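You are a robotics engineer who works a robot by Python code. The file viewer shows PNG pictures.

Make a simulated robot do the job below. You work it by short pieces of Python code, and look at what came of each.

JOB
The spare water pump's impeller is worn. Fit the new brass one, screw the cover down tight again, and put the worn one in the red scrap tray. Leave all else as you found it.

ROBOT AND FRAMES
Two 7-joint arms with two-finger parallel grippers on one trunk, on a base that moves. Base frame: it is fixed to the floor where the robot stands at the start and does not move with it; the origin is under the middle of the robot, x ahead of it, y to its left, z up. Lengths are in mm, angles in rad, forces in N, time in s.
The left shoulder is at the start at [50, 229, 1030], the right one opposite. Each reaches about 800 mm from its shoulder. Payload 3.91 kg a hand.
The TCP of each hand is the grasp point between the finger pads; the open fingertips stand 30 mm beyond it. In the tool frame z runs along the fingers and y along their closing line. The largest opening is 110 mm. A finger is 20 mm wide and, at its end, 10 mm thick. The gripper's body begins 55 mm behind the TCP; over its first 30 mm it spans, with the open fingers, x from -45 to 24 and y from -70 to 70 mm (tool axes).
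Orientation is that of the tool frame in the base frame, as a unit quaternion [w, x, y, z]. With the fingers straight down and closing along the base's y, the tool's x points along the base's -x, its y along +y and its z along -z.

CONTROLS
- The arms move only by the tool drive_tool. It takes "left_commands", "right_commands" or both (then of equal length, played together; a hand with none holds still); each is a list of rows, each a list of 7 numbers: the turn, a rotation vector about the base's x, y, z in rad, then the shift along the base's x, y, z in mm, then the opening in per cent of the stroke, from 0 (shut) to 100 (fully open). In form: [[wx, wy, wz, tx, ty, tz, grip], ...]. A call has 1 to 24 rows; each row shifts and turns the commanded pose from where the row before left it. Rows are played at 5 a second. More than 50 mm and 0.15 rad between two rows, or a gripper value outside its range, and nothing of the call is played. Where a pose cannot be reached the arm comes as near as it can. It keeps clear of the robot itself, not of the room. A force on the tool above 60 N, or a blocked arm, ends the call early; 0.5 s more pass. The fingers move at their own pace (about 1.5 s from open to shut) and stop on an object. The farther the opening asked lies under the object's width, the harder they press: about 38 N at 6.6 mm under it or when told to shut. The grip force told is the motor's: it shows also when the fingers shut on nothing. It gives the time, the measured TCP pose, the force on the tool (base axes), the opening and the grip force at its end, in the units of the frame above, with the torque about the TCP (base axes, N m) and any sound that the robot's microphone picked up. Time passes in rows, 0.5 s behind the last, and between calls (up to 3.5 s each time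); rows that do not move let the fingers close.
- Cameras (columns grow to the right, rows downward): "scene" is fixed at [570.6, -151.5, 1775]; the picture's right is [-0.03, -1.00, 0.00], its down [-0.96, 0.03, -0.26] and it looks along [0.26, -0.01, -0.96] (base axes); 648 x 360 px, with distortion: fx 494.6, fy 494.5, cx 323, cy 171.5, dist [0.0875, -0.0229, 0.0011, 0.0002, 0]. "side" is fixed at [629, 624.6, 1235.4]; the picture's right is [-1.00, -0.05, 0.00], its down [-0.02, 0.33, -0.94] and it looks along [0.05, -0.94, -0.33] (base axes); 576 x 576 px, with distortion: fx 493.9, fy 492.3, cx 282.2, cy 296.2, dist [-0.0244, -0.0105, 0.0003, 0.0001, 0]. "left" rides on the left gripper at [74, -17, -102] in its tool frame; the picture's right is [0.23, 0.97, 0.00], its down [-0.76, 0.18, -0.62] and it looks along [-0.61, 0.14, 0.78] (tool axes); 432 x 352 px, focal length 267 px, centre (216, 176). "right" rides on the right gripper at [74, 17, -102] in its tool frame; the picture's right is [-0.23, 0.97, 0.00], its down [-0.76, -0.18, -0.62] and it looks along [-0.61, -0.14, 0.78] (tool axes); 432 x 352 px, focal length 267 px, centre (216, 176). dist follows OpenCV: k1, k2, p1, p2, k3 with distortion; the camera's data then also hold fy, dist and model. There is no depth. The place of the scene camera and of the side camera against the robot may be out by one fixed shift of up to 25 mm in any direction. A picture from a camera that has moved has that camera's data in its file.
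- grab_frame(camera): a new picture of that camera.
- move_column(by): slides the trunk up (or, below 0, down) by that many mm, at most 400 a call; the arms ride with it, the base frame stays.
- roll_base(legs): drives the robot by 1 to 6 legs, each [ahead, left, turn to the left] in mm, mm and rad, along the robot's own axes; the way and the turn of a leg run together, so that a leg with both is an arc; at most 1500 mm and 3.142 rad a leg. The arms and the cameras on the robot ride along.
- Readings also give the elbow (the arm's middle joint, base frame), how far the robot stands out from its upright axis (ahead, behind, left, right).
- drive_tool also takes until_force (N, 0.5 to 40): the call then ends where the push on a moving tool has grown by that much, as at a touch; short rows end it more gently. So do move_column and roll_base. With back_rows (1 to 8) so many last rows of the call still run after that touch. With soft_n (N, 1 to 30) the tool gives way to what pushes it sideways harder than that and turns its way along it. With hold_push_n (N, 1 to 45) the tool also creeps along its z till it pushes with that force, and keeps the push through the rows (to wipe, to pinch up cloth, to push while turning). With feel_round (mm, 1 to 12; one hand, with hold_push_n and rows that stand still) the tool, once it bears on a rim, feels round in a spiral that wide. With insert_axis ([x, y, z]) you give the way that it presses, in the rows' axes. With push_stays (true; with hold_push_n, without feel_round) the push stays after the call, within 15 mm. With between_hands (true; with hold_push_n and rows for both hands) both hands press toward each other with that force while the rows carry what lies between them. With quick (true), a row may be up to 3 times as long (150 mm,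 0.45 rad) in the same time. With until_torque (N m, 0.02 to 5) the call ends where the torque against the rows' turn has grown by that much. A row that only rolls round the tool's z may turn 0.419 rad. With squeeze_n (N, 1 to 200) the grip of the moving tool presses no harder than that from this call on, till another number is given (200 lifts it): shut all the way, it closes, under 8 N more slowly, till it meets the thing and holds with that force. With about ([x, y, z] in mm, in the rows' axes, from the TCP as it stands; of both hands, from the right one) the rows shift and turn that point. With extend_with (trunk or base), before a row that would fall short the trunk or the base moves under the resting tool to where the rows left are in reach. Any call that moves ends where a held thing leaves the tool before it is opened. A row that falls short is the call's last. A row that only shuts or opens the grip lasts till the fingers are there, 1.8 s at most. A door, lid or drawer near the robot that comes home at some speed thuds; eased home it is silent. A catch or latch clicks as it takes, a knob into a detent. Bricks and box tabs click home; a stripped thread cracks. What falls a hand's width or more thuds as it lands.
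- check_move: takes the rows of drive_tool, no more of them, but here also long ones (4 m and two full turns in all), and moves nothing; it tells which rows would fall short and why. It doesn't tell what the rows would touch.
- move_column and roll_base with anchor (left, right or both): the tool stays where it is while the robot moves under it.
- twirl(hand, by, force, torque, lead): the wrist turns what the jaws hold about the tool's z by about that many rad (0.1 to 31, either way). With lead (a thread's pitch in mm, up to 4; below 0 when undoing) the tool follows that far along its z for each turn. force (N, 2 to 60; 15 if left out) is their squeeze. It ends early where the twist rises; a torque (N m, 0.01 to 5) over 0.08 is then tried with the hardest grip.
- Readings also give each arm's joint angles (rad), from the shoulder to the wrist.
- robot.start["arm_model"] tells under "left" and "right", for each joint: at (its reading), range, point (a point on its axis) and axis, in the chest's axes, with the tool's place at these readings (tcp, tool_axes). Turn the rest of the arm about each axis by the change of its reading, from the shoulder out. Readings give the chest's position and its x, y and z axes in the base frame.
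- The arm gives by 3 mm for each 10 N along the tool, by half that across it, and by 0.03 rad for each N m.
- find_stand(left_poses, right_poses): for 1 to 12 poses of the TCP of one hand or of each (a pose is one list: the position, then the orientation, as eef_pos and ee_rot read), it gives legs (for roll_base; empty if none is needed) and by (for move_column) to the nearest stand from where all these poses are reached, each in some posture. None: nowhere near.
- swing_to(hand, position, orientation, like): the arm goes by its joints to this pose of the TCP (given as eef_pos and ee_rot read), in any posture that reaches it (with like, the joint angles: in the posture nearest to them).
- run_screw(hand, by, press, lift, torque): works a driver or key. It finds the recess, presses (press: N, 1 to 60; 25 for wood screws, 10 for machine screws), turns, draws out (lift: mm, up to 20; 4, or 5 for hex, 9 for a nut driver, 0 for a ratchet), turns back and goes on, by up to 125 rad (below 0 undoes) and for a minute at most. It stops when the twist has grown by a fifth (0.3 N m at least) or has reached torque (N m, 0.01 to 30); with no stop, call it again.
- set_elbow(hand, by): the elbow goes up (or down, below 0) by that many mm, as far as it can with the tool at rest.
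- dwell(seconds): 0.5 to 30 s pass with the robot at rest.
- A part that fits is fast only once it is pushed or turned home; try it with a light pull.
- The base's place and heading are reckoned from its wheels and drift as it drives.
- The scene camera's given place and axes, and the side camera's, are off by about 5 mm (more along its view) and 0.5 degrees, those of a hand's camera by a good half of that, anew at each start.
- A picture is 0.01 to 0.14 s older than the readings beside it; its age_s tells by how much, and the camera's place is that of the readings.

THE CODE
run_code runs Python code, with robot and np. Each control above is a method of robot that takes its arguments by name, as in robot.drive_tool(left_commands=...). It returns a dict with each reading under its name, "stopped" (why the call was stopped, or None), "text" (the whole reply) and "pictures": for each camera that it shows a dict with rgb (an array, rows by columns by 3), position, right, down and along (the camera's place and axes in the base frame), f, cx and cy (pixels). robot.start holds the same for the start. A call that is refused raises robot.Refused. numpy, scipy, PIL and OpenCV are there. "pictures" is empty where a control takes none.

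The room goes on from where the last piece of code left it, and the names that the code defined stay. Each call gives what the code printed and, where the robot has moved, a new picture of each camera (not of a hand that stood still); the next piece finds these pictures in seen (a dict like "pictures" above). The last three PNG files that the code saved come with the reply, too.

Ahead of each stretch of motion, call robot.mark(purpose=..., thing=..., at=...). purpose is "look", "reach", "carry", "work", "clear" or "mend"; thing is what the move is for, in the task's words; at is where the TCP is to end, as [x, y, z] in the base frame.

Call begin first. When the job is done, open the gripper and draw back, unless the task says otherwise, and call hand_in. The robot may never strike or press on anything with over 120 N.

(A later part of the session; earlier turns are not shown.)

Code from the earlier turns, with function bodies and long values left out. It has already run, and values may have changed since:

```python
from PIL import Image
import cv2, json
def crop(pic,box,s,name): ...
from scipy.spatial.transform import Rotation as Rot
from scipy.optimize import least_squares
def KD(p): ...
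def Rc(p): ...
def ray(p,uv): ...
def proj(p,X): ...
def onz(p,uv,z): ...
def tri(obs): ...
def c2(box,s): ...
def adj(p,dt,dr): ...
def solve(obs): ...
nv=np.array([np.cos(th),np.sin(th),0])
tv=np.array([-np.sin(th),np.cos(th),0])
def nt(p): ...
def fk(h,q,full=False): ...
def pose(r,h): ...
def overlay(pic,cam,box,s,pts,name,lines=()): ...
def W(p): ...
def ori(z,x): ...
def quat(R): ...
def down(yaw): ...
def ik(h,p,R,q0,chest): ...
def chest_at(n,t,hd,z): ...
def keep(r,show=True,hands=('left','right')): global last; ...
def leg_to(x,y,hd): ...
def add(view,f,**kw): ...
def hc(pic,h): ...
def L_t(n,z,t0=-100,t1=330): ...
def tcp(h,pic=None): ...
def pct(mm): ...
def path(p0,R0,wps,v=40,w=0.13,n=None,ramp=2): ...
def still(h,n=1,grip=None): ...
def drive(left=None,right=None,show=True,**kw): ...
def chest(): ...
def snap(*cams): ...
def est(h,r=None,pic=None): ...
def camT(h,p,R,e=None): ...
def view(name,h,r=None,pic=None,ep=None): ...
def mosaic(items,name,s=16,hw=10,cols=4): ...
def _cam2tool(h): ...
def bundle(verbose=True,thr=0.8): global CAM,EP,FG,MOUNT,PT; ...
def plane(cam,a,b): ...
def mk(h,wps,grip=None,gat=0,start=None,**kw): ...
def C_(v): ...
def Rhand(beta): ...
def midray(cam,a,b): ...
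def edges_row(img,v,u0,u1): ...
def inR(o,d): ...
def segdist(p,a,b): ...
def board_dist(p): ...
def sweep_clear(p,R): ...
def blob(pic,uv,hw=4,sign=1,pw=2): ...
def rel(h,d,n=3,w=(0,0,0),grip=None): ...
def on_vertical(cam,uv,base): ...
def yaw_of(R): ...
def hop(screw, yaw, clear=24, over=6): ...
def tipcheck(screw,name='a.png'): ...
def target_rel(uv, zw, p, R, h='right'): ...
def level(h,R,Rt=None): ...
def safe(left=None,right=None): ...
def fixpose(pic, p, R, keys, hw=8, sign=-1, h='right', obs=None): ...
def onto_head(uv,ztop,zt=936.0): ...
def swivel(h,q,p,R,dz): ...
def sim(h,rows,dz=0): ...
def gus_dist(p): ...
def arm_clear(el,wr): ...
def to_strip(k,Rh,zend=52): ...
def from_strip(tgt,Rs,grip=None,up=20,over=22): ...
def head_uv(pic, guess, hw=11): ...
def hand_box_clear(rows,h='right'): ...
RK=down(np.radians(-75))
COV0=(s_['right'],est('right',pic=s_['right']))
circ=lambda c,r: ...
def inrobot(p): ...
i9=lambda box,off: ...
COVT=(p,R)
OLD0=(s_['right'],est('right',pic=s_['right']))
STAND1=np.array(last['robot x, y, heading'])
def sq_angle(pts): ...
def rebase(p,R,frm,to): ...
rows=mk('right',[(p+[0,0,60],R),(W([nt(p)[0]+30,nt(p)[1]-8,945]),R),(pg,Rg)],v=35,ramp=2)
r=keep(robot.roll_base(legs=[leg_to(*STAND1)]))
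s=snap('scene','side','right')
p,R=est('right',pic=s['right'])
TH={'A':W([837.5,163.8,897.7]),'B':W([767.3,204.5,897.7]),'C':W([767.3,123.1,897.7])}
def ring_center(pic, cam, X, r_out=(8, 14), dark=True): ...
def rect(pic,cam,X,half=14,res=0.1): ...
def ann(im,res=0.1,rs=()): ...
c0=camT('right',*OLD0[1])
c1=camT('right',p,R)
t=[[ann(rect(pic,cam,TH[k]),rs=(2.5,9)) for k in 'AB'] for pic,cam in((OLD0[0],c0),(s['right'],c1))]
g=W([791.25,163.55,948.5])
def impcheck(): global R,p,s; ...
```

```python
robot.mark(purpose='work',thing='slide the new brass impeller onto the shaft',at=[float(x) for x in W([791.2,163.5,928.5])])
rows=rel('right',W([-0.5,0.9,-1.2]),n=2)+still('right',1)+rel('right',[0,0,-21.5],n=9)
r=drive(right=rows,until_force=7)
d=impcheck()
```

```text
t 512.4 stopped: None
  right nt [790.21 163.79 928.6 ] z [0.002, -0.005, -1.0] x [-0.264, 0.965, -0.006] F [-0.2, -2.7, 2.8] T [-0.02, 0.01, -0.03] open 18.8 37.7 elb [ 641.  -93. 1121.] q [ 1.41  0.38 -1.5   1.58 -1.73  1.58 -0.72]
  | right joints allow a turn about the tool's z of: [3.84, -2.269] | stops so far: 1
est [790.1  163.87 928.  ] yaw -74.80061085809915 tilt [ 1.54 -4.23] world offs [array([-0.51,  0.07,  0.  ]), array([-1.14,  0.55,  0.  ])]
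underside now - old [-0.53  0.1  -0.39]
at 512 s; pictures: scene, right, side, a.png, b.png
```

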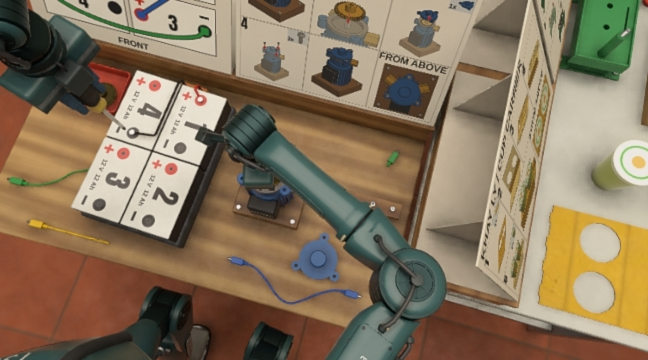

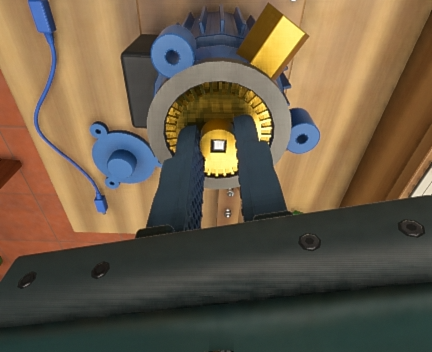

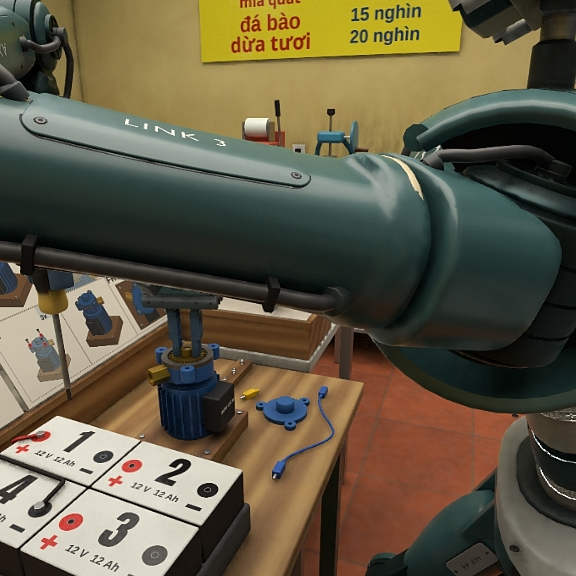

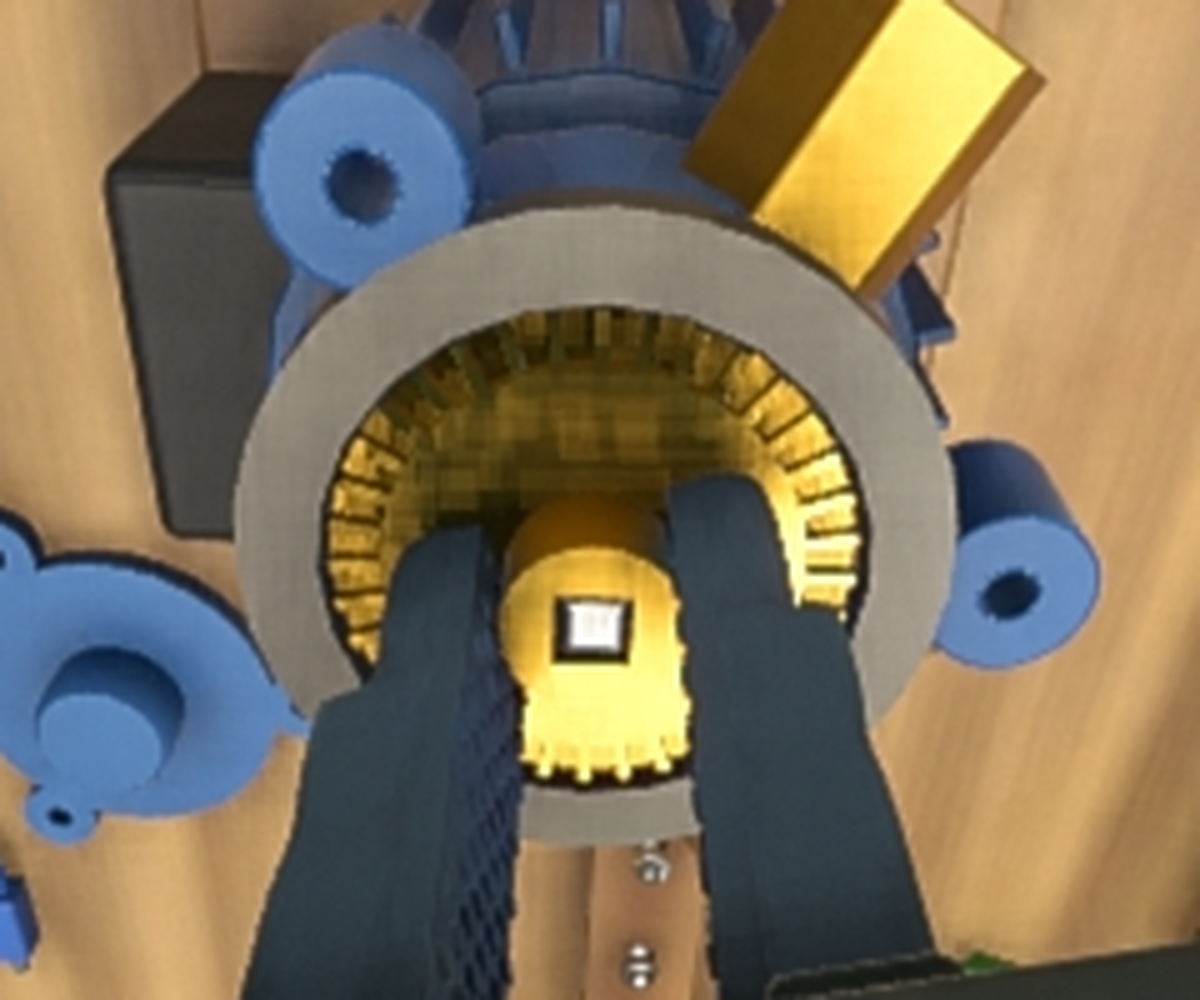

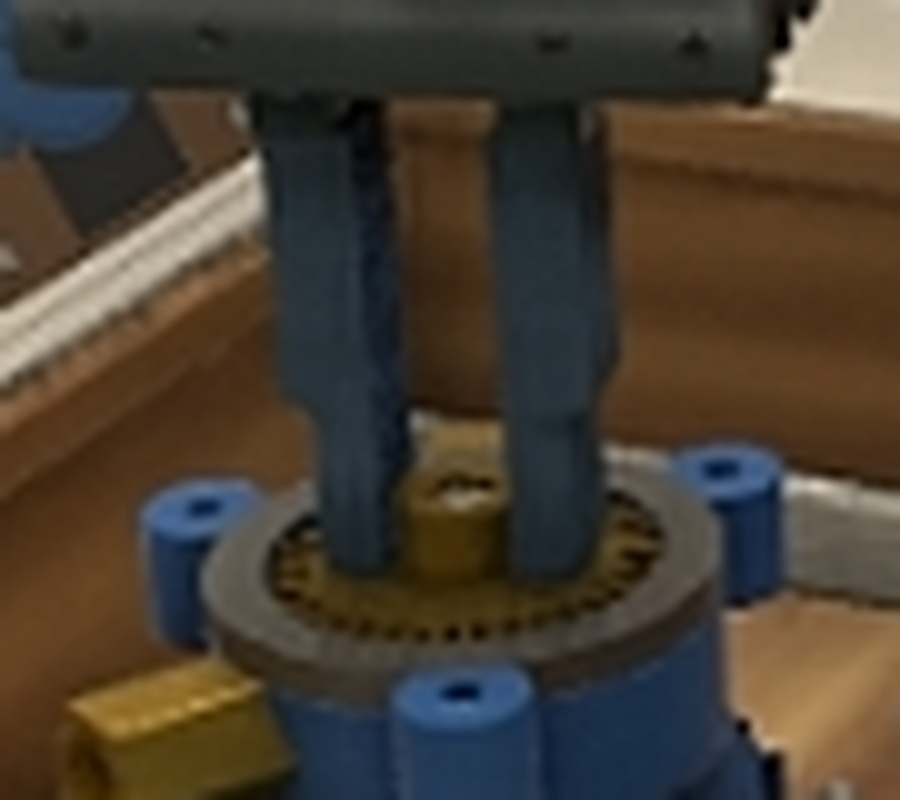

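```python
robot.mark(purpose='work',thing='press the new brass impeller home',at=[float(x) for x in W([790.5,163.8,927.5])])
r=drive(right=rel('right',[0,0,-4],n=3))
d=impcheck()
```

```text
t 513.2 stopped: None
  right nt [790.34 163.72 928.4 ] z [0.0, 0.0, -1.0] x [-0.264, 0.965, 0.0] F [-1.5, -3.7, 11.8] T [0.0, 0.11, 0.01] open 18.8 38.1 elb [ 635.  -97. 1117.] q [ 1.4   0.38 -1.5   1.57 -1.73  1.58 -0.73]
  | right joints allow a turn about the tool's z of: [3.84, -2.269] | stops so far: 1
est [790.61 163.92 927.7 ] yaw -74.75381348275616 tilt [-0.26 -0.8 ] world offs [array([-0.18,  0.33,  0.  ]), array([-0.62,  0.77,  0.  ])]
underside now - old [-0.51  0.04 -0.69]
at 513 s; pictures: scene, side, a.png, b.png
```

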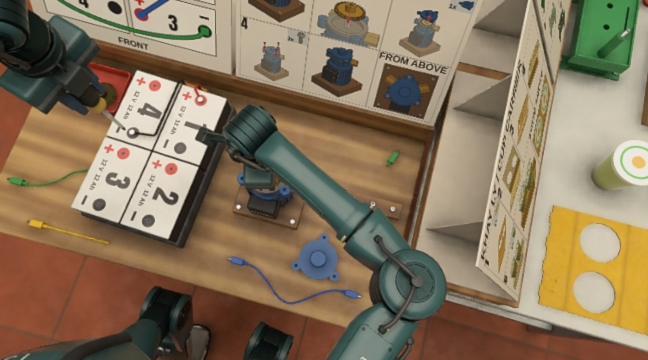

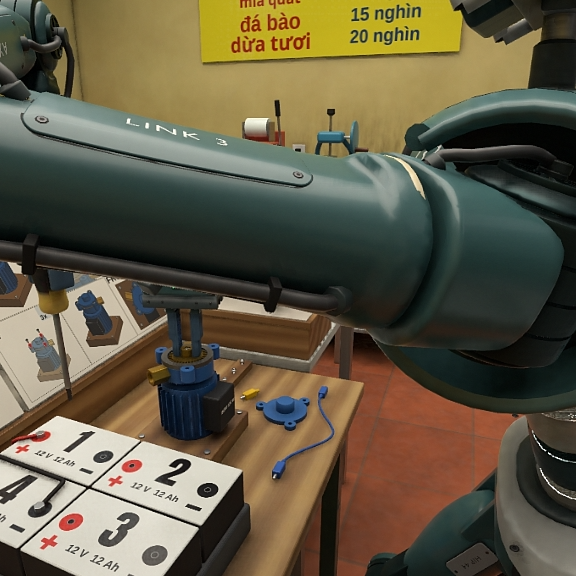

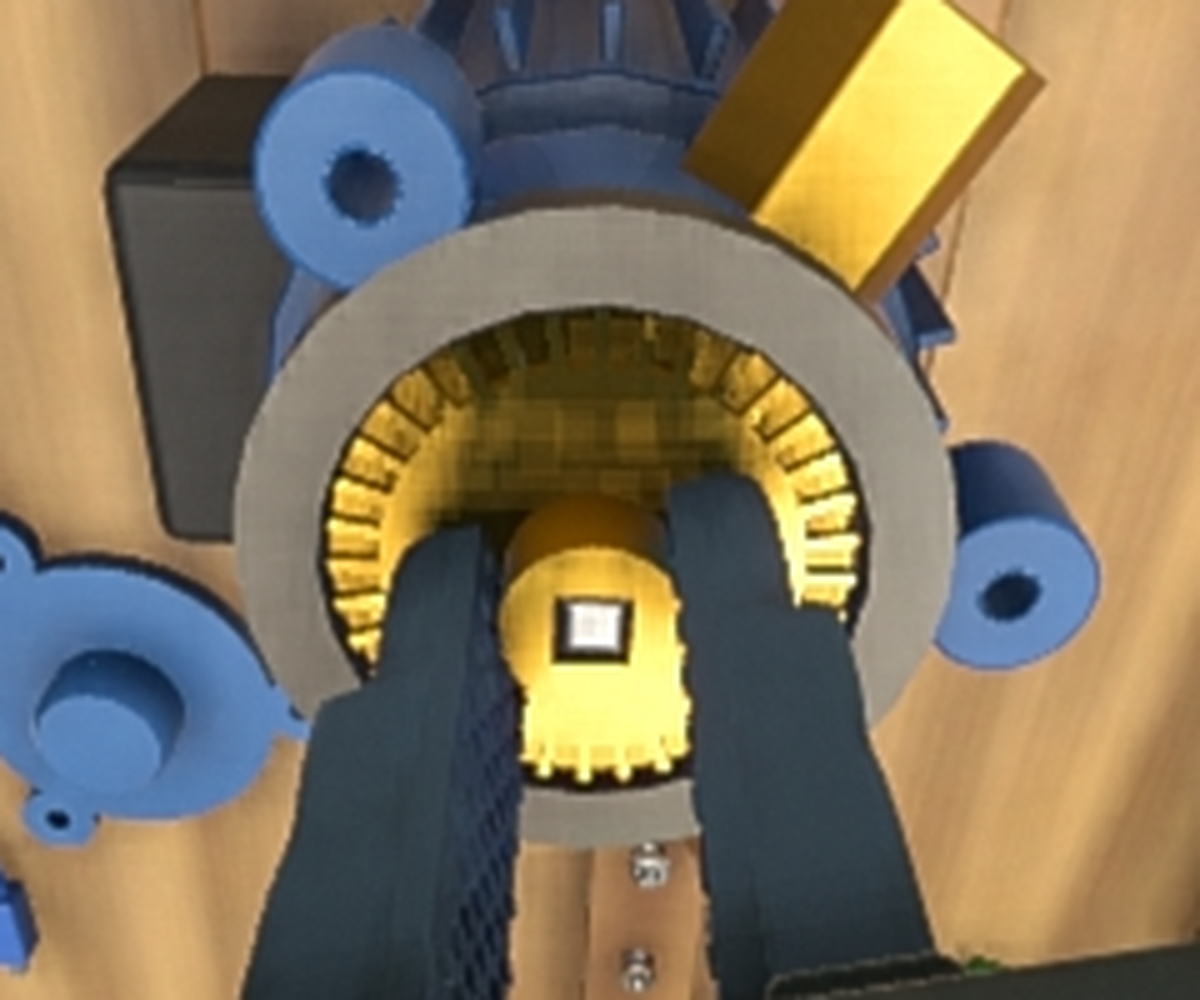

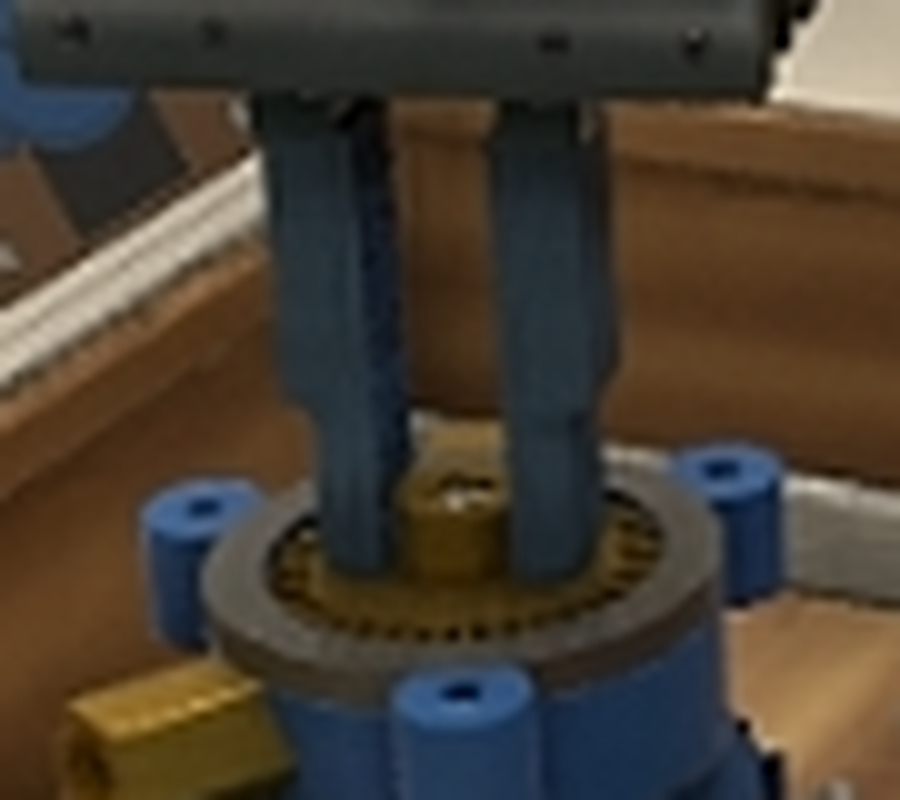

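```python
print(nt(COVT[0]) if not isinstance(COVT[0],dict) else nt(COVT[1][0]), pct(46))
cT=COVT[0] if not isinstance(COVT[0],dict) else COVT[1][0]
robot.mark(purpose='clear',thing='new brass impeller',at=[float(x) for x in W([790.6,163.9,960])])
drive(right=rel('right',[0,0,4.5],n=2,grip=pct(27))+still('right',1,pct(27)))
robot.mark(purpose='reach',thing='pump cover',at=[float(x) for x in cT])
p,R=est('right'); g=np.r_[cT[:2],812]
rows=mk('right',[(p+[0,0,14],RK),(W([780,152,964]),RK),(W([695,58,930]),RK),(g+[0,0,30],RK),(g,RK)],grip=pct(46),gat=2,v=34,ramp=2)
print(len(rows),safe(right=rows),sim('right',rows))
drive(right=rows)
s=snap('right','side','scene'); p,R=est('right',pic=s['right']); print(nt(p),np.degrees(yaw_of(R)))
crop(s['right'],(100,20,340,220),5,'a.png')
u,v=proj(CAM['D'],W([790.7,163.8,905])).round().astype(int); crop(s['side'],(u-45,v-35,u+45,v+35),10,'b.png')
crop(COV0[0],(100,20,340,220),5,'c.png')
```

```text
[673.8   35.02 779.47] 41.81818181818181
t 513.9 stopped: None
  right nt [791.07 164.05 927.7 ] z [0.0, 0.0, -1.0] x [-0.264, 0.965, 0.0] F [-0.2, -0.3, 0.1] T [0.03, 0.07, 0.01] open 26.8 0.0 elb [ 641.  -95. 1117.] q [ 1.4   0.38 -1.5   1.58 -1.73  1.58 -0.73]
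  | right joints allow a turn about the tool's z of: [3.84, -2.269] | stops so far: 1
11 True min clearance to board 35, ik err 0.0, elbow [ 530. -218. 1076.] q [ 1.15  0.9  -1.63  2.03 -1.99  1.35 -0.72]
t 516.6 stopped: None
  right nt [674.05  36.32 812.2 ] z [0.001, -0.003, -1.0] x [-0.255, 0.967, -0.003] F [-0.8, 0.4, 0.3] T [0.03, 0.01, -0.01] open 45.9 0.0 elb [ 529. -219. 1071.] q [ 1.12  0.89 -1.61  2.03 -2.    1.36 -0.71]
  | right joints allow a turn about the tool's z of: [3.84, -2.269] | stops so far: 1
[673.45  36.56 812.08] -75.2238884836536
at 517 s; pictures: scene, right, side, a.png, b.png, c.png
```

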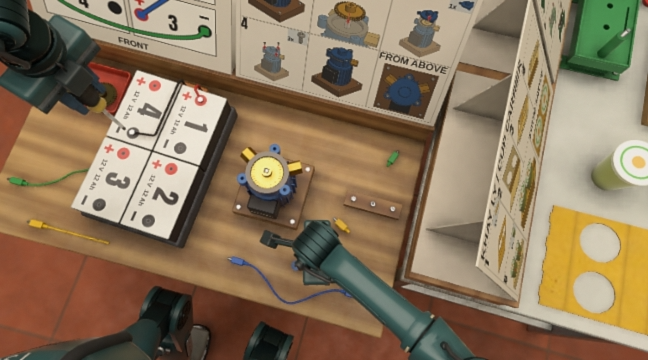

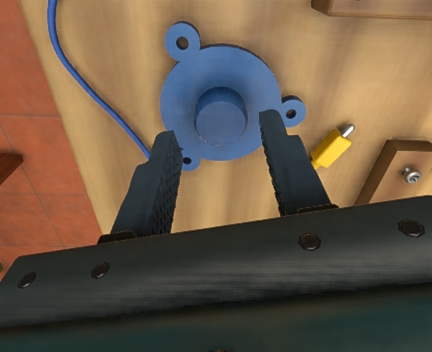

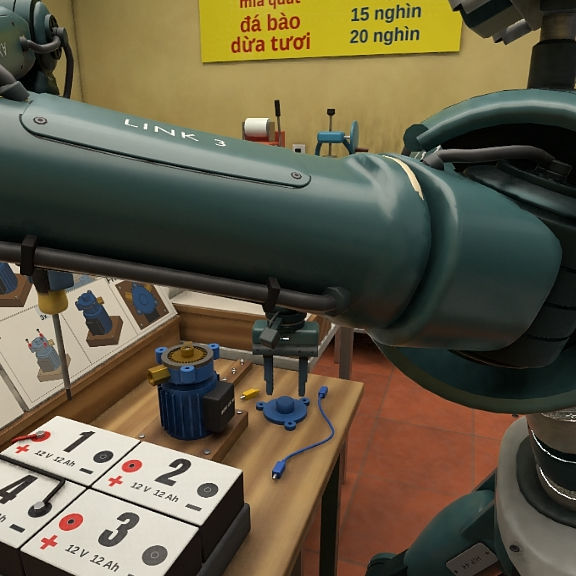

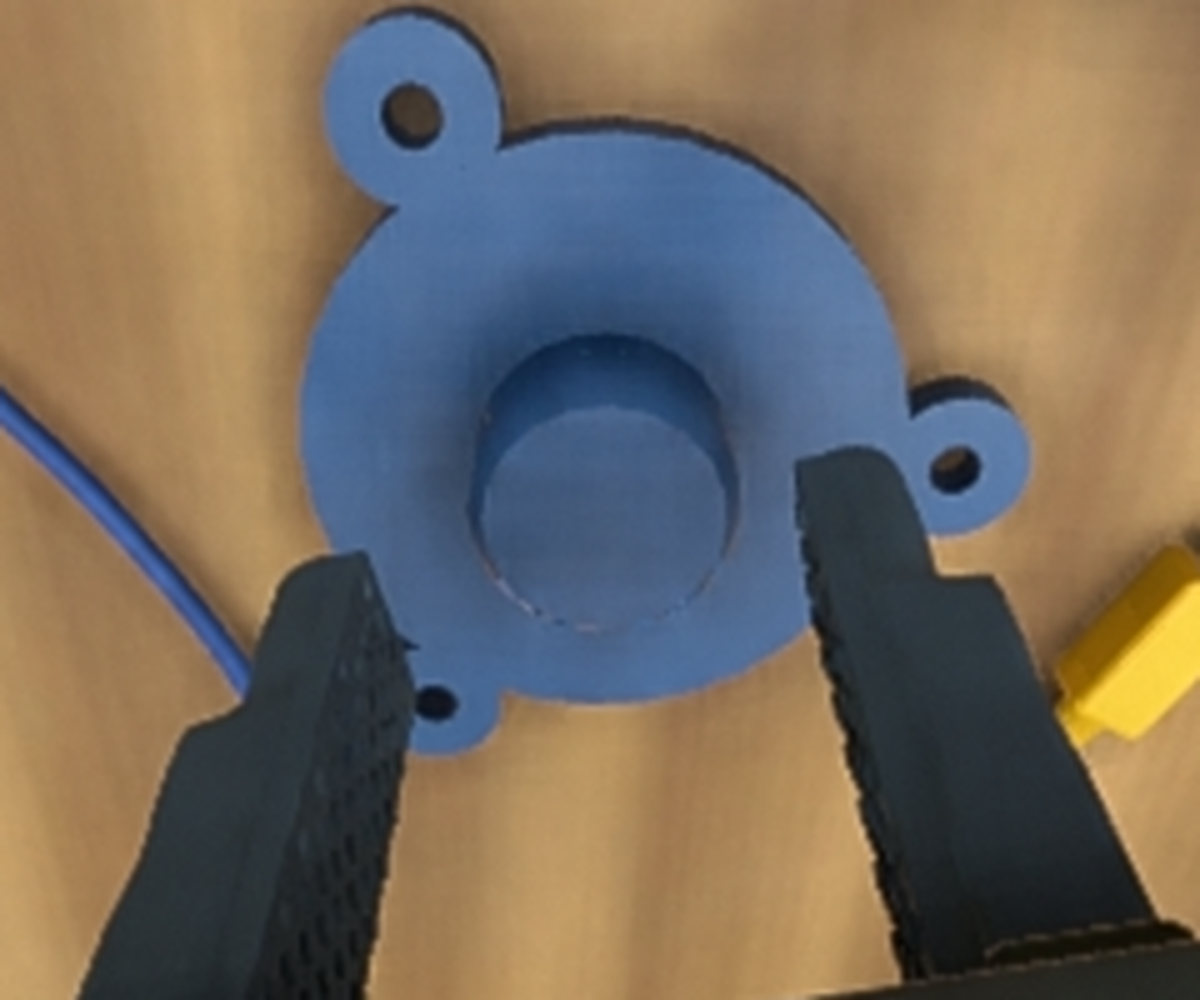

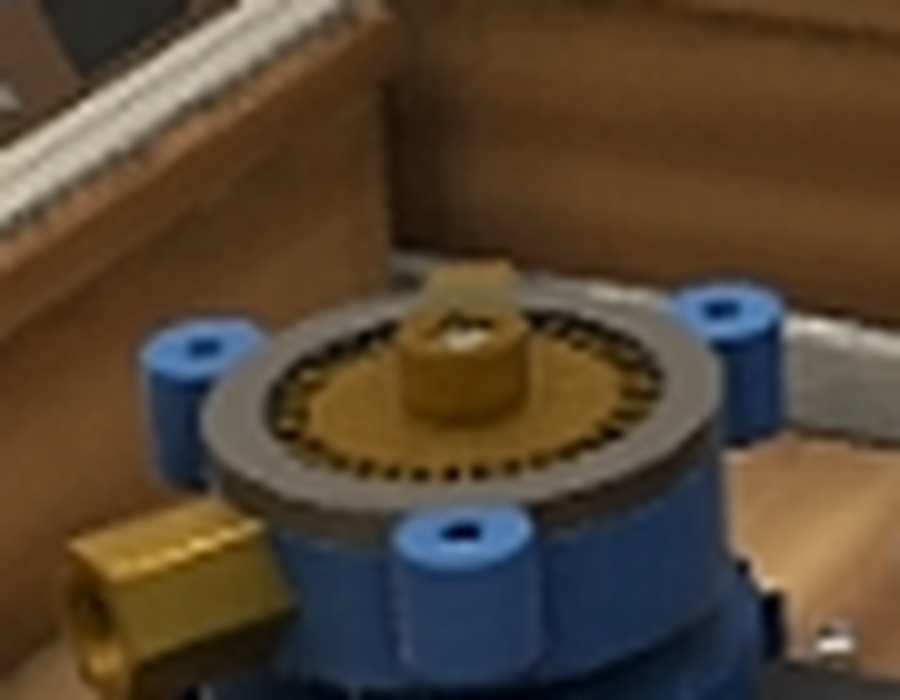

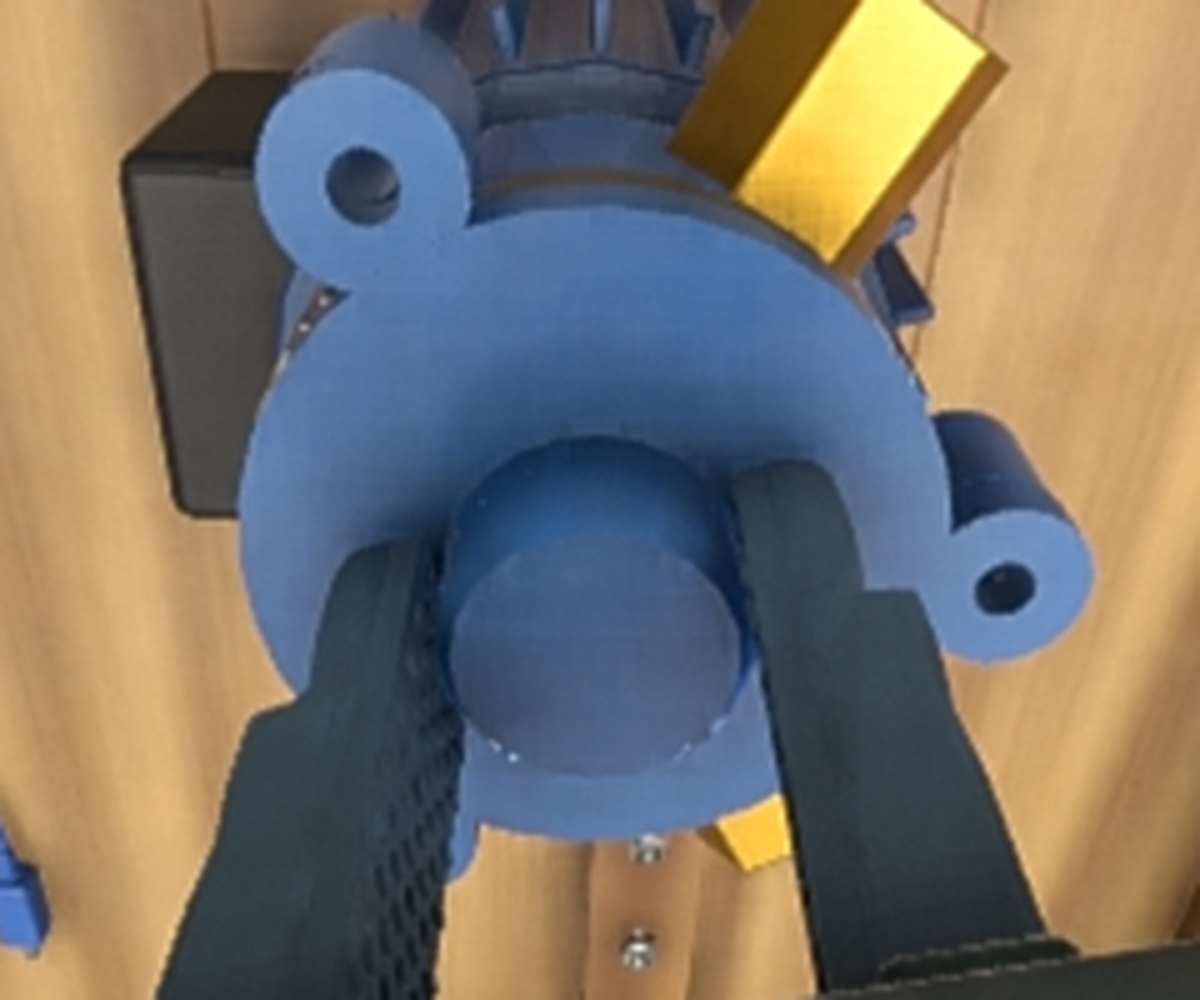

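```python
c4f=c2((100,20),5); cam=camT('right',p,R)
uv={'A':c4f(956,469),'B':c4f(411,116),'C':c4f(435,703)}
best=None
for z in np.arange(744,751,1.):
    P_=np.array([onz(cam,uv[k],z) for k in 'ABC']); e=np.linalg.norm(np.roll(P_,-1,0)-P_,axis=1); print(z,e.round(2),nt(P_.mean(0)))
P_=np.array([onz(cam,uv[k],747.5) for k in 'ABC']); cc=P_.mean(0); 
ang=np.degrees(np.angle(sum(np.exp(3j*np.arctan2(*(nt(x-cc)[1::-1]))) for x in P_))/3); print('centre',nt(cc),'angle',ang)
c0=camT('right',*COV0[1]); H0={k:onz(c0,c4f(*v),905.4) for k,v in {'A':(1005,587),'B':(363,185)}.items()}
print({k:nt(v) for k,v in H0.items()}, nt(COV0[1][0]), np.degrees(yaw_of(COV0[1][1])))
HT0={k:COV0[1][1].T@(v-COV0[1][0]) for k,v in H0.items()}; print(HT0)
```

```text
744.0 [83.75 83.63 83.9 ] [675.01  33.8  744.  ]
745.0 [83.26 83.14 83.41] [674.98  34.27 745.  ]
746.0 [82.76 82.64 82.91] [674.95  34.73 746.  ]
747.0 [82.27 82.15 82.42] [674.92  35.2  747.  ]
748.0 [81.78 81.66 81.92] [674.89  35.67 748.  ]
749.0 [81.28 81.16 81.42] [674.86  36.14 749.  ]
750.0 [80.79 80.67 80.93] [674.82  36.61 750.  ]
centre [674.9   35.44 747.5 ] angle -0.11115735878502866
{'A': array([838.73, 164.47, 905.4 ]), 'B': array([768.36, 205.11, 905.4 ])} [791.75 164.04 936.71] -74.96655944138833
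{'A': array([-11.78,  45.43,  31.39]), 'B': array([ 45.72, -11.99,  31.29])}
at 517 s; pictures: none, as the robot has not moved
```

```python
g=W([674.8,35.6,780.0])
robot.mark(purpose='reach',thing='pump cover',at=[float(x) for x in g])
drive(right=mk('right',[(g+[0,0,14],RK),(g,RK)],v=14,ramp=1.5)+still('right',1,0))
s=snap('right'); p,R=est('right',pic=s['right']); print(nt(p),np.degrees(yaw_of(R)))
crop(s['right'],(100,20,340,220),5,'a.png'); COV1=(s['right'],(p,R))
```

```text
t 518.5 stopped: None
  right nt [676.33  35.02 778.6 ] z [-0.002, -0.004, -1.0] x [-0.264, 0.965, -0.003] F [0.7, 0.6, 0.2] T [0.04, 0.14, 0.01] open 32.7 38.4 elb [ 532. -214. 1061.] q [ 1.1   0.86 -1.66  1.96 -2.04  1.29 -0.73]
  | right joints allow a turn about the tool's z of: [4.538, -2.443] | stops so far: 1
[676.15  34.61 779.  ] -74.72355972657454
at 519 s; pictures: scene, right, side, a.png
```

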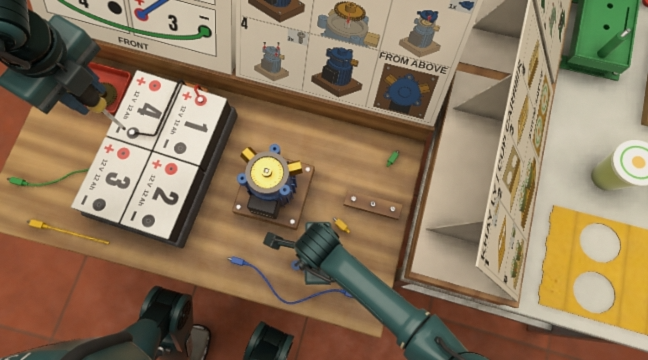

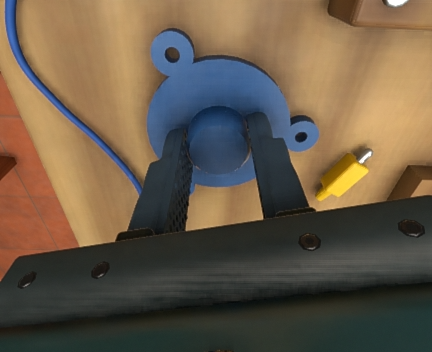

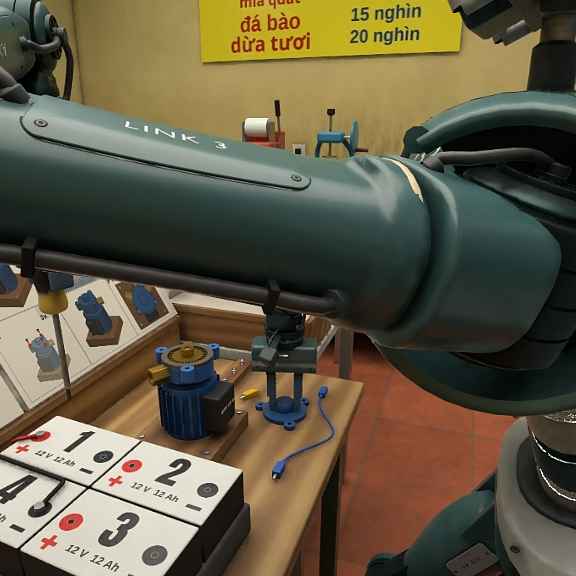

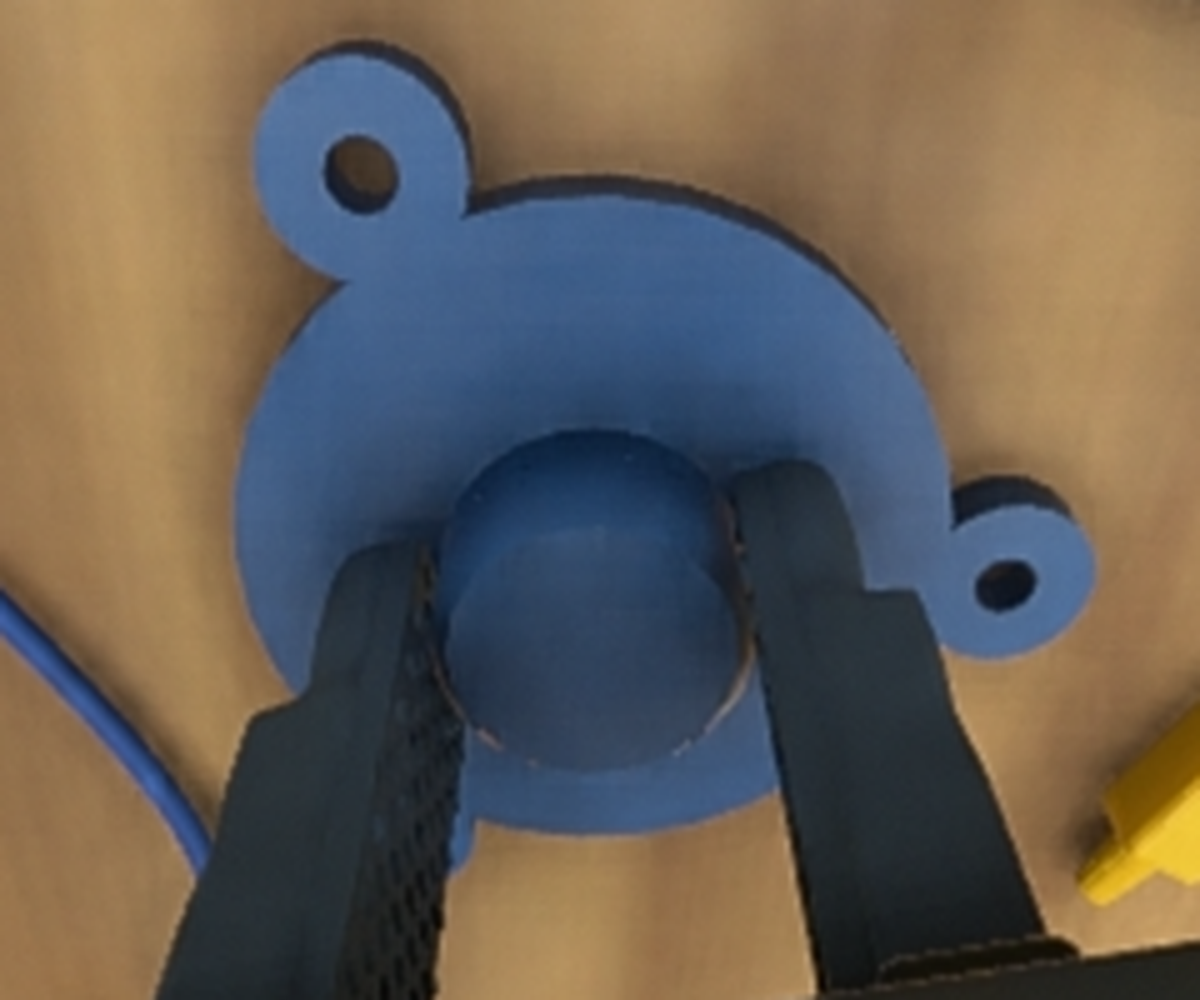

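```python
cam=camT('right',p,R)
def hole_tool(uvs,d0=81.3):
    # two cover holes, on a plane normal to the tool's z; depth from their spacing
    c=camT('right',np.zeros(3),np.eye(3)); f=lambda z:[onz(c,u,z) for u in uvs]
    zs=np.linspace(26,36,101); e=[abs(np.linalg.norm(np.subtract(*f(z)))-d0) for z in zs]; return f(zs[np.argmin(e)])
def holes(pic,g):
    return [blob(pic,c4f(*x),hw=10,sign=-1) for x in g]
u0=holes(COV0[0],[(1005,587),(363,185)]); u1=holes(COV1[0],[(1005,585),(361,175)]); print(u0,u1)
print(hole_tool([c4f(1005,587),c4f(363,185)]),hole_tool([c4f(1005.5,585.5),c4f(361,175)]))
g=W([791.0,163.5,953])
robot.mark(purpose='carry',thing='pump cover back onto the pump',at=[float(x) for x in W([791.0,163.5,936])])
rows=mk('right',[(p+[0,0,40],RK),(W([680,40,900]),RK),(W([715,80,965]),RK),(W([780,151,974]),RK),(g+[0,0,10],RK),(g,RK)],v=30,ramp=2.5)
print(len(rows),safe(right=rows),sim('right',rows))
drive(right=rows)
s=snap('right','side'); p,R=est('right',pic=s['right']); print(nt(p),np.degrees(yaw_of(R)))
crop(s['right'],(100,0,340,200),5,'a.png')
u,v=proj(CAM['D'],W([790.7,163.8,910])).round().astype(int); crop(s['side'],(u-45,v-35,u+45,v+35),12,'b.png')
```

```text
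[(np.float64(300.47590301337056), np.float64(137.461684294552)), (np.float64(171.7666080943204), np.float64(56.64311491516457))] [(np.float64(300.69701961958964), np.float64(136.69570166242326)), (np.float64(171.35303710584714), np.float64(54.99282654693709))]
[array([-11.86,  45.45,  31.5 ]), array([ 45.67, -12.03,  31.5 ])] [array([-11.15,  45.34,  30.7 ]), array([ 46.72, -11.76,  30.7 ])]
14 True min clearance to board 36, ik err 0.0, elbow [ 641.  -97. 1130.] q [ 1.45  0.39 -1.48  1.58 -1.68  1.62 -0.72]
t 521.8 stopped: None
  right nt [790.43 163.75 952.3 ] z [-0.006, 0.006, -1.0] x [-0.258, 0.966, 0.007] F [0.6, -0.6, -4.4] T [-0.01, 0.03, -0.02] open 32.7 37.8 elb [ 639.  -97. 1132.] q [ 1.44  0.39 -1.46  1.58 -1.68  1.62 -0.72]
  | right joints allow a turn about the tool's z of: [3.84, -2.269] | stops so far: 1
[790.44 163.02 952.4 ] -75.16579622749322
at 522 s; pictures: scene, right, side, a.png, b.png
```

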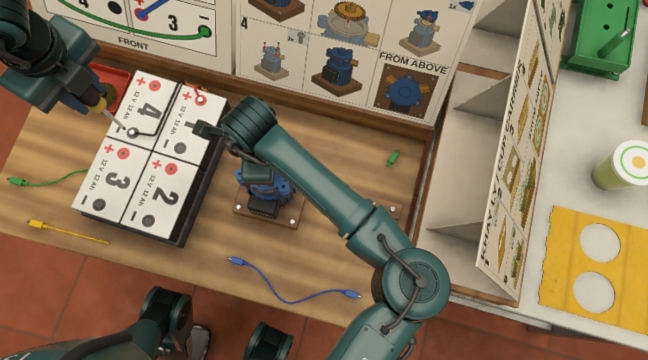

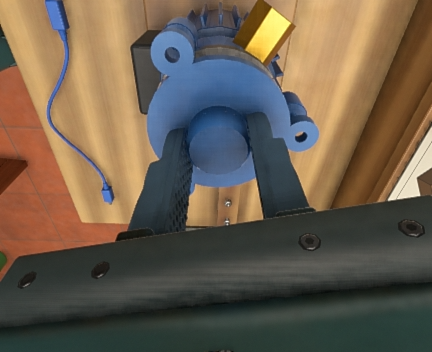

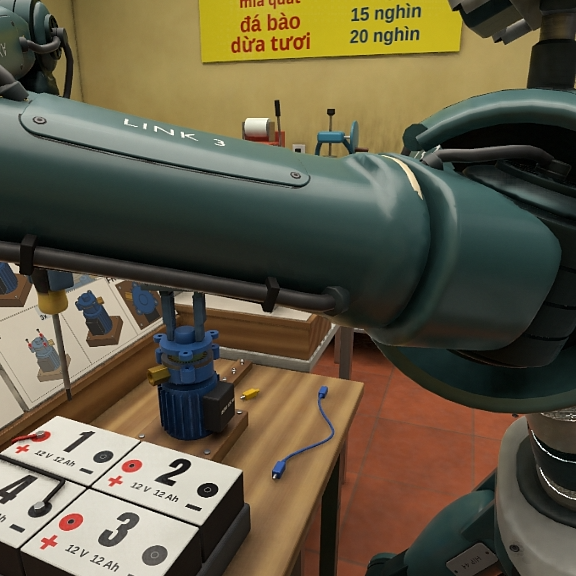

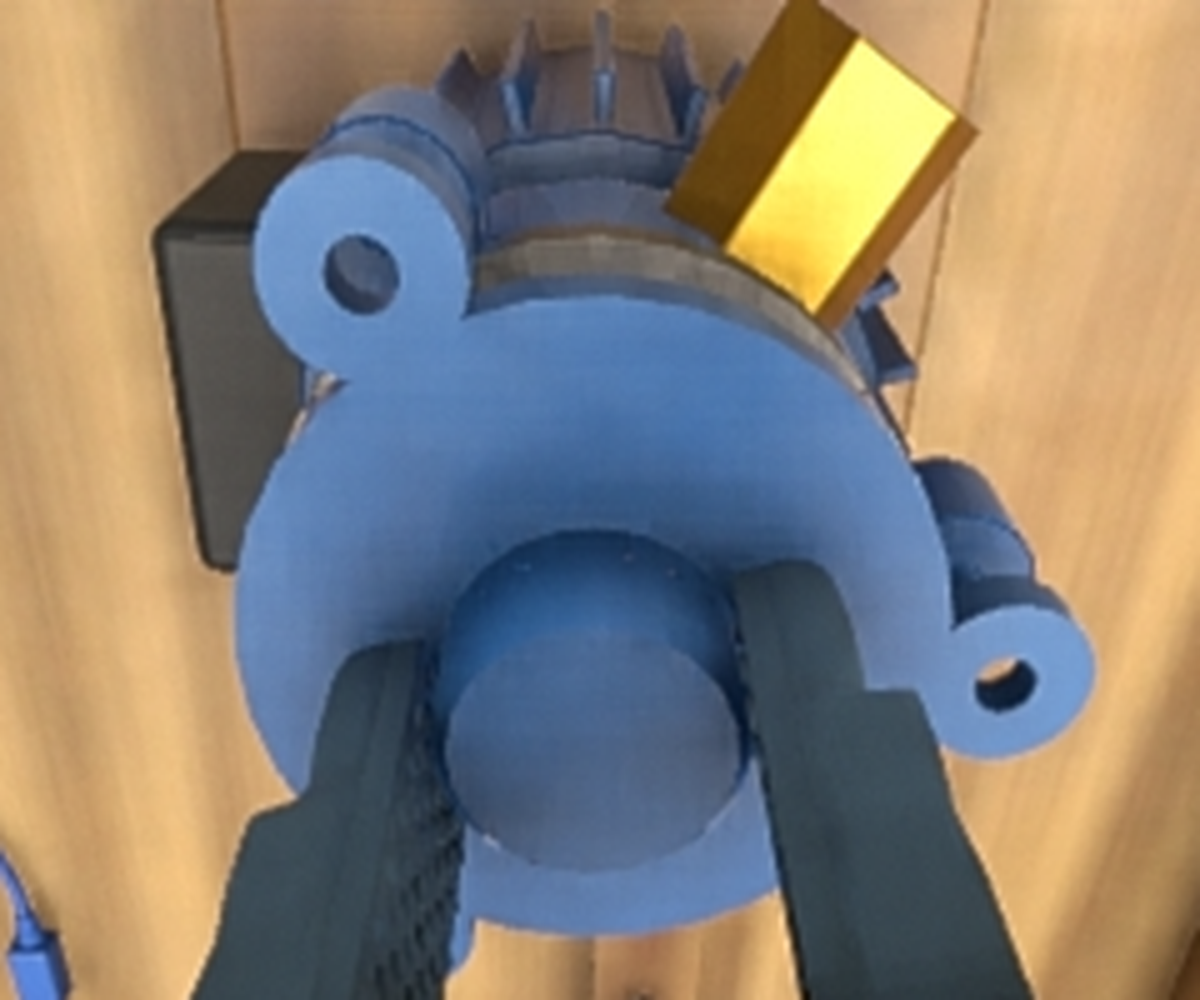

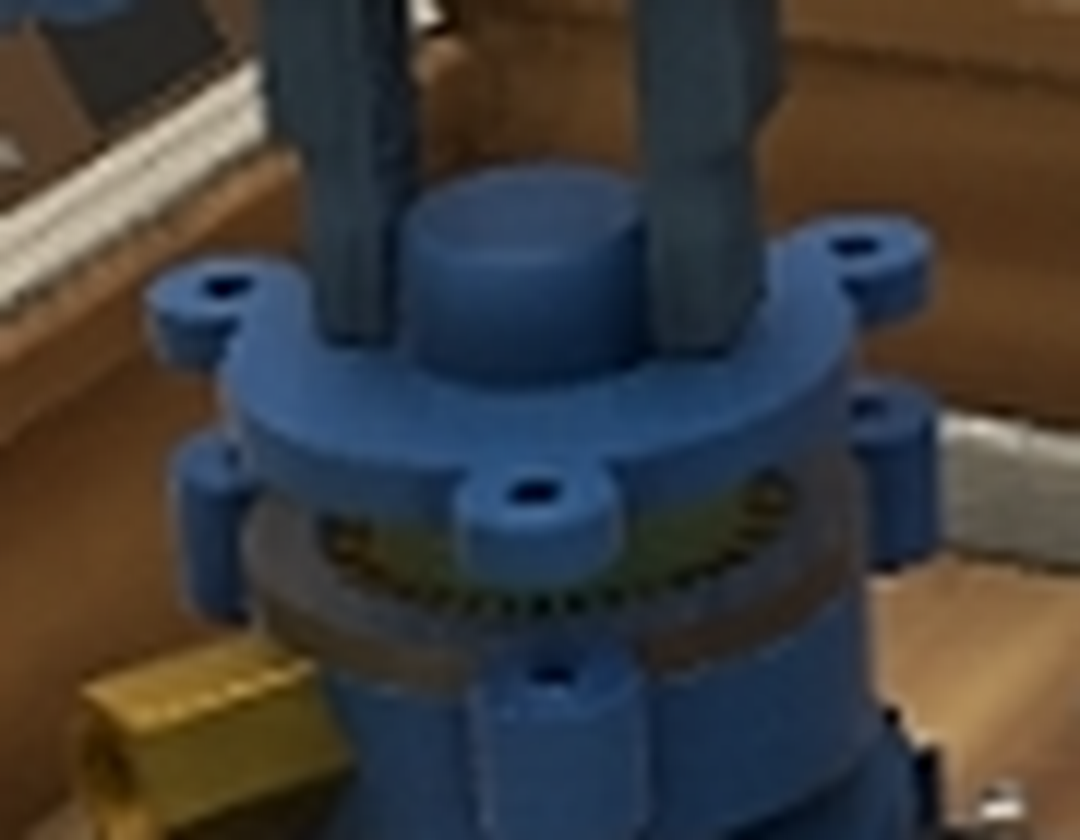

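```python
# static features of the pump body, picked in the reference picture (cover seated)
F0=[(667,148),(1005,66),(975,57),(825,262),(737,190),(123,165),(175,515),(932,314),(915,222),(212,72),(603,52),(510,56)]
Z0=[878,878,887,887,887,835,835,860,860,800,865,865]
F0=np.array([c4f(*x) for x in F0],np.float32)
def gray(pic,s=3): 
    g=cv2.cvtColor(pic['rgb'],cv2.COLOR_RGB2GRAY).astype(np.float32); g=cv2.resize(g,None,fx=s,fy=s,interpolation=cv2.INTER_CUBIC); return g
def match(picA,uvA,picB,guess,hw=6,sr=4,s=6):
    A=cv2.resize(picA['rgb'],None,fx=s,fy=s,interpolation=cv2.INTER_CUBIC); B=cv2.resize(picB['rgb'],None,fx=s,fy=s,interpolation=cv2.INTER_CUBIC); out=[]
    for a,g in zip(uvA,guess):
        ca=((np.array(a)+.5)*s-.5); cb=((np.array(g)+.5)*s-.5)
        T=cv2.getRectSubPix(A,(2*hw*s+1,)*2,tuple(map(float,ca))); S_=cv2.getRectSubPix(B,(2*(hw+sr)*s+1,)*2,tuple(map(float,cb)))
        m=cv2.matchTemplate(S_,T,cv2.TM_CCOEFF_NORMED); _,mx,_,loc=cv2.minMaxLoc(m)
        out.append((g[0]+(loc[0]-sr*s)/s,g[1]+(loc[1]-sr*s)/s,mx))
    return np.array(out)
c0=camT('right',*COV0[1]); X0=np.array([onz(c0,u,z) for u,z in zip(F0,Z0)])
HW0=[onz(c0,c4f(1005,587),905.4),onz(c0,c4f(363,185),905.4)]
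HT1=hole_tool([c4f(1005.5,585.5),c4f(361,175)],d0=np.linalg.norm(HW0[0]-HW0[1]))
def covcheck(pic,p,R,show=True):
    m=match(COV0[0],F0,pic,proj(camT('right',p,R),X0)); ok=m[:,2]>.85
    def f(x):
        c=camT('right',p+x[:3],Rot.from_rotvec(x[3:]*1e-3).as_matrix()@R)
        return np.r_[((proj(c,X0)-m[:,:2])[ok]/.3).ravel(),x[:2]/3,x[2]/.5,x[3:]/3]
    so=least_squares(f,np.zeros(6),loss='soft_l1'); x=so.x; pe=p+x[:3]; Re=Rot.from_rotvec(x[3:]*1e-3).as_matrix()@R
    d=[nt(pe+Re@h-w) for h,w in zip(HT1,HW0)]
    if show: print('scores',m[:,2].round(2),'\nres',(so.fun[:-6]*.3).round(1),'\nx',x.round(2),'\nA,B hole offsets',d)
    return d
d=covcheck(s['right'],p,R)
```

```text
scores [0.94 0.96 0.97 0.88 0.98 0.99 0.99 0.95 0.87 0.99 0.84 0.9 ] 
res [-0.3 -0.2  0.1  0.2  0.2 -0.2  0.   0.3 -0.   0.3  0.   0.2 -0.1  0.5 -0.3 -0.5 -0.  -0.1  0.6 -0.1  0.  -0.1] 
x [ 1.33 -0.47  0.17 -0.03 -0.1   1.43] 
A,B hole offsets [array([-0.38, -0.34, 16.36]), array([-0.03,  0.21, 16.96])]
at 522 s; pictures: none, as the robot has not moved
```

```python
w=level('right',R)*0.8+[0,0,0.007]
drive(right=rel('right',W([0.0,0.1,-14.6]),n=4,w=w),until_force=6)
s=snap('right','side'); p,R=est('right',pic=s['right']); print(nt(p),np.degrees(yaw_of(R)))
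d=covcheck(s['right'],p,R)
crop(s['right'],(100,20,340,220),5,'a.png')
u,v=proj(CAM['D'],W([790.7,163.8,910])).round().astype(int); crop(s['side'],(u-45,v-35,u+45,v+35),12,'b.png')
```

```text
t 522.9 stopped: None
  right nt [790.48 163.24 938.  ] z [-0.004, -0.003, -1.0] x [-0.266, 0.964, -0.001] F [-0.9, -0.8, -3.6] T [-0.01, 0.02, -0.03] open 32.7 37.7 elb [ 640.  -94. 1125.] q [ 1.42  0.39 -1.48  1.58 -1.71  1.61 -0.73]
  | right joints allow a turn about the tool's z of: [3.84, -2.269] | stops so far: 1
[790.02 162.95 938.3 ] -74.63995646475068
scores [0.98 0.99 0.99 0.95 0.99 1.   0.99 0.99 0.97 0.99 0.85 0.87] 
res [-0.2  0.1 -0.3  0.  -0.   0.1 -0.1 -0.1  0.1 -0.2  0.  -0.1 -0.2  0.2  0.2  0.1  0.2 -0.2  0.1 -0.   0.2  0. ] 
x [ 0.8   0.24 -0.1  -1.6  -0.74  0.8 ] 
A,B hole offsets [array([-1.43,  0.18,  2.11]), array([-1.44,  0.13,  2.06])]
at 523 s; pictures: scene, right, side, a.png, b.png
```

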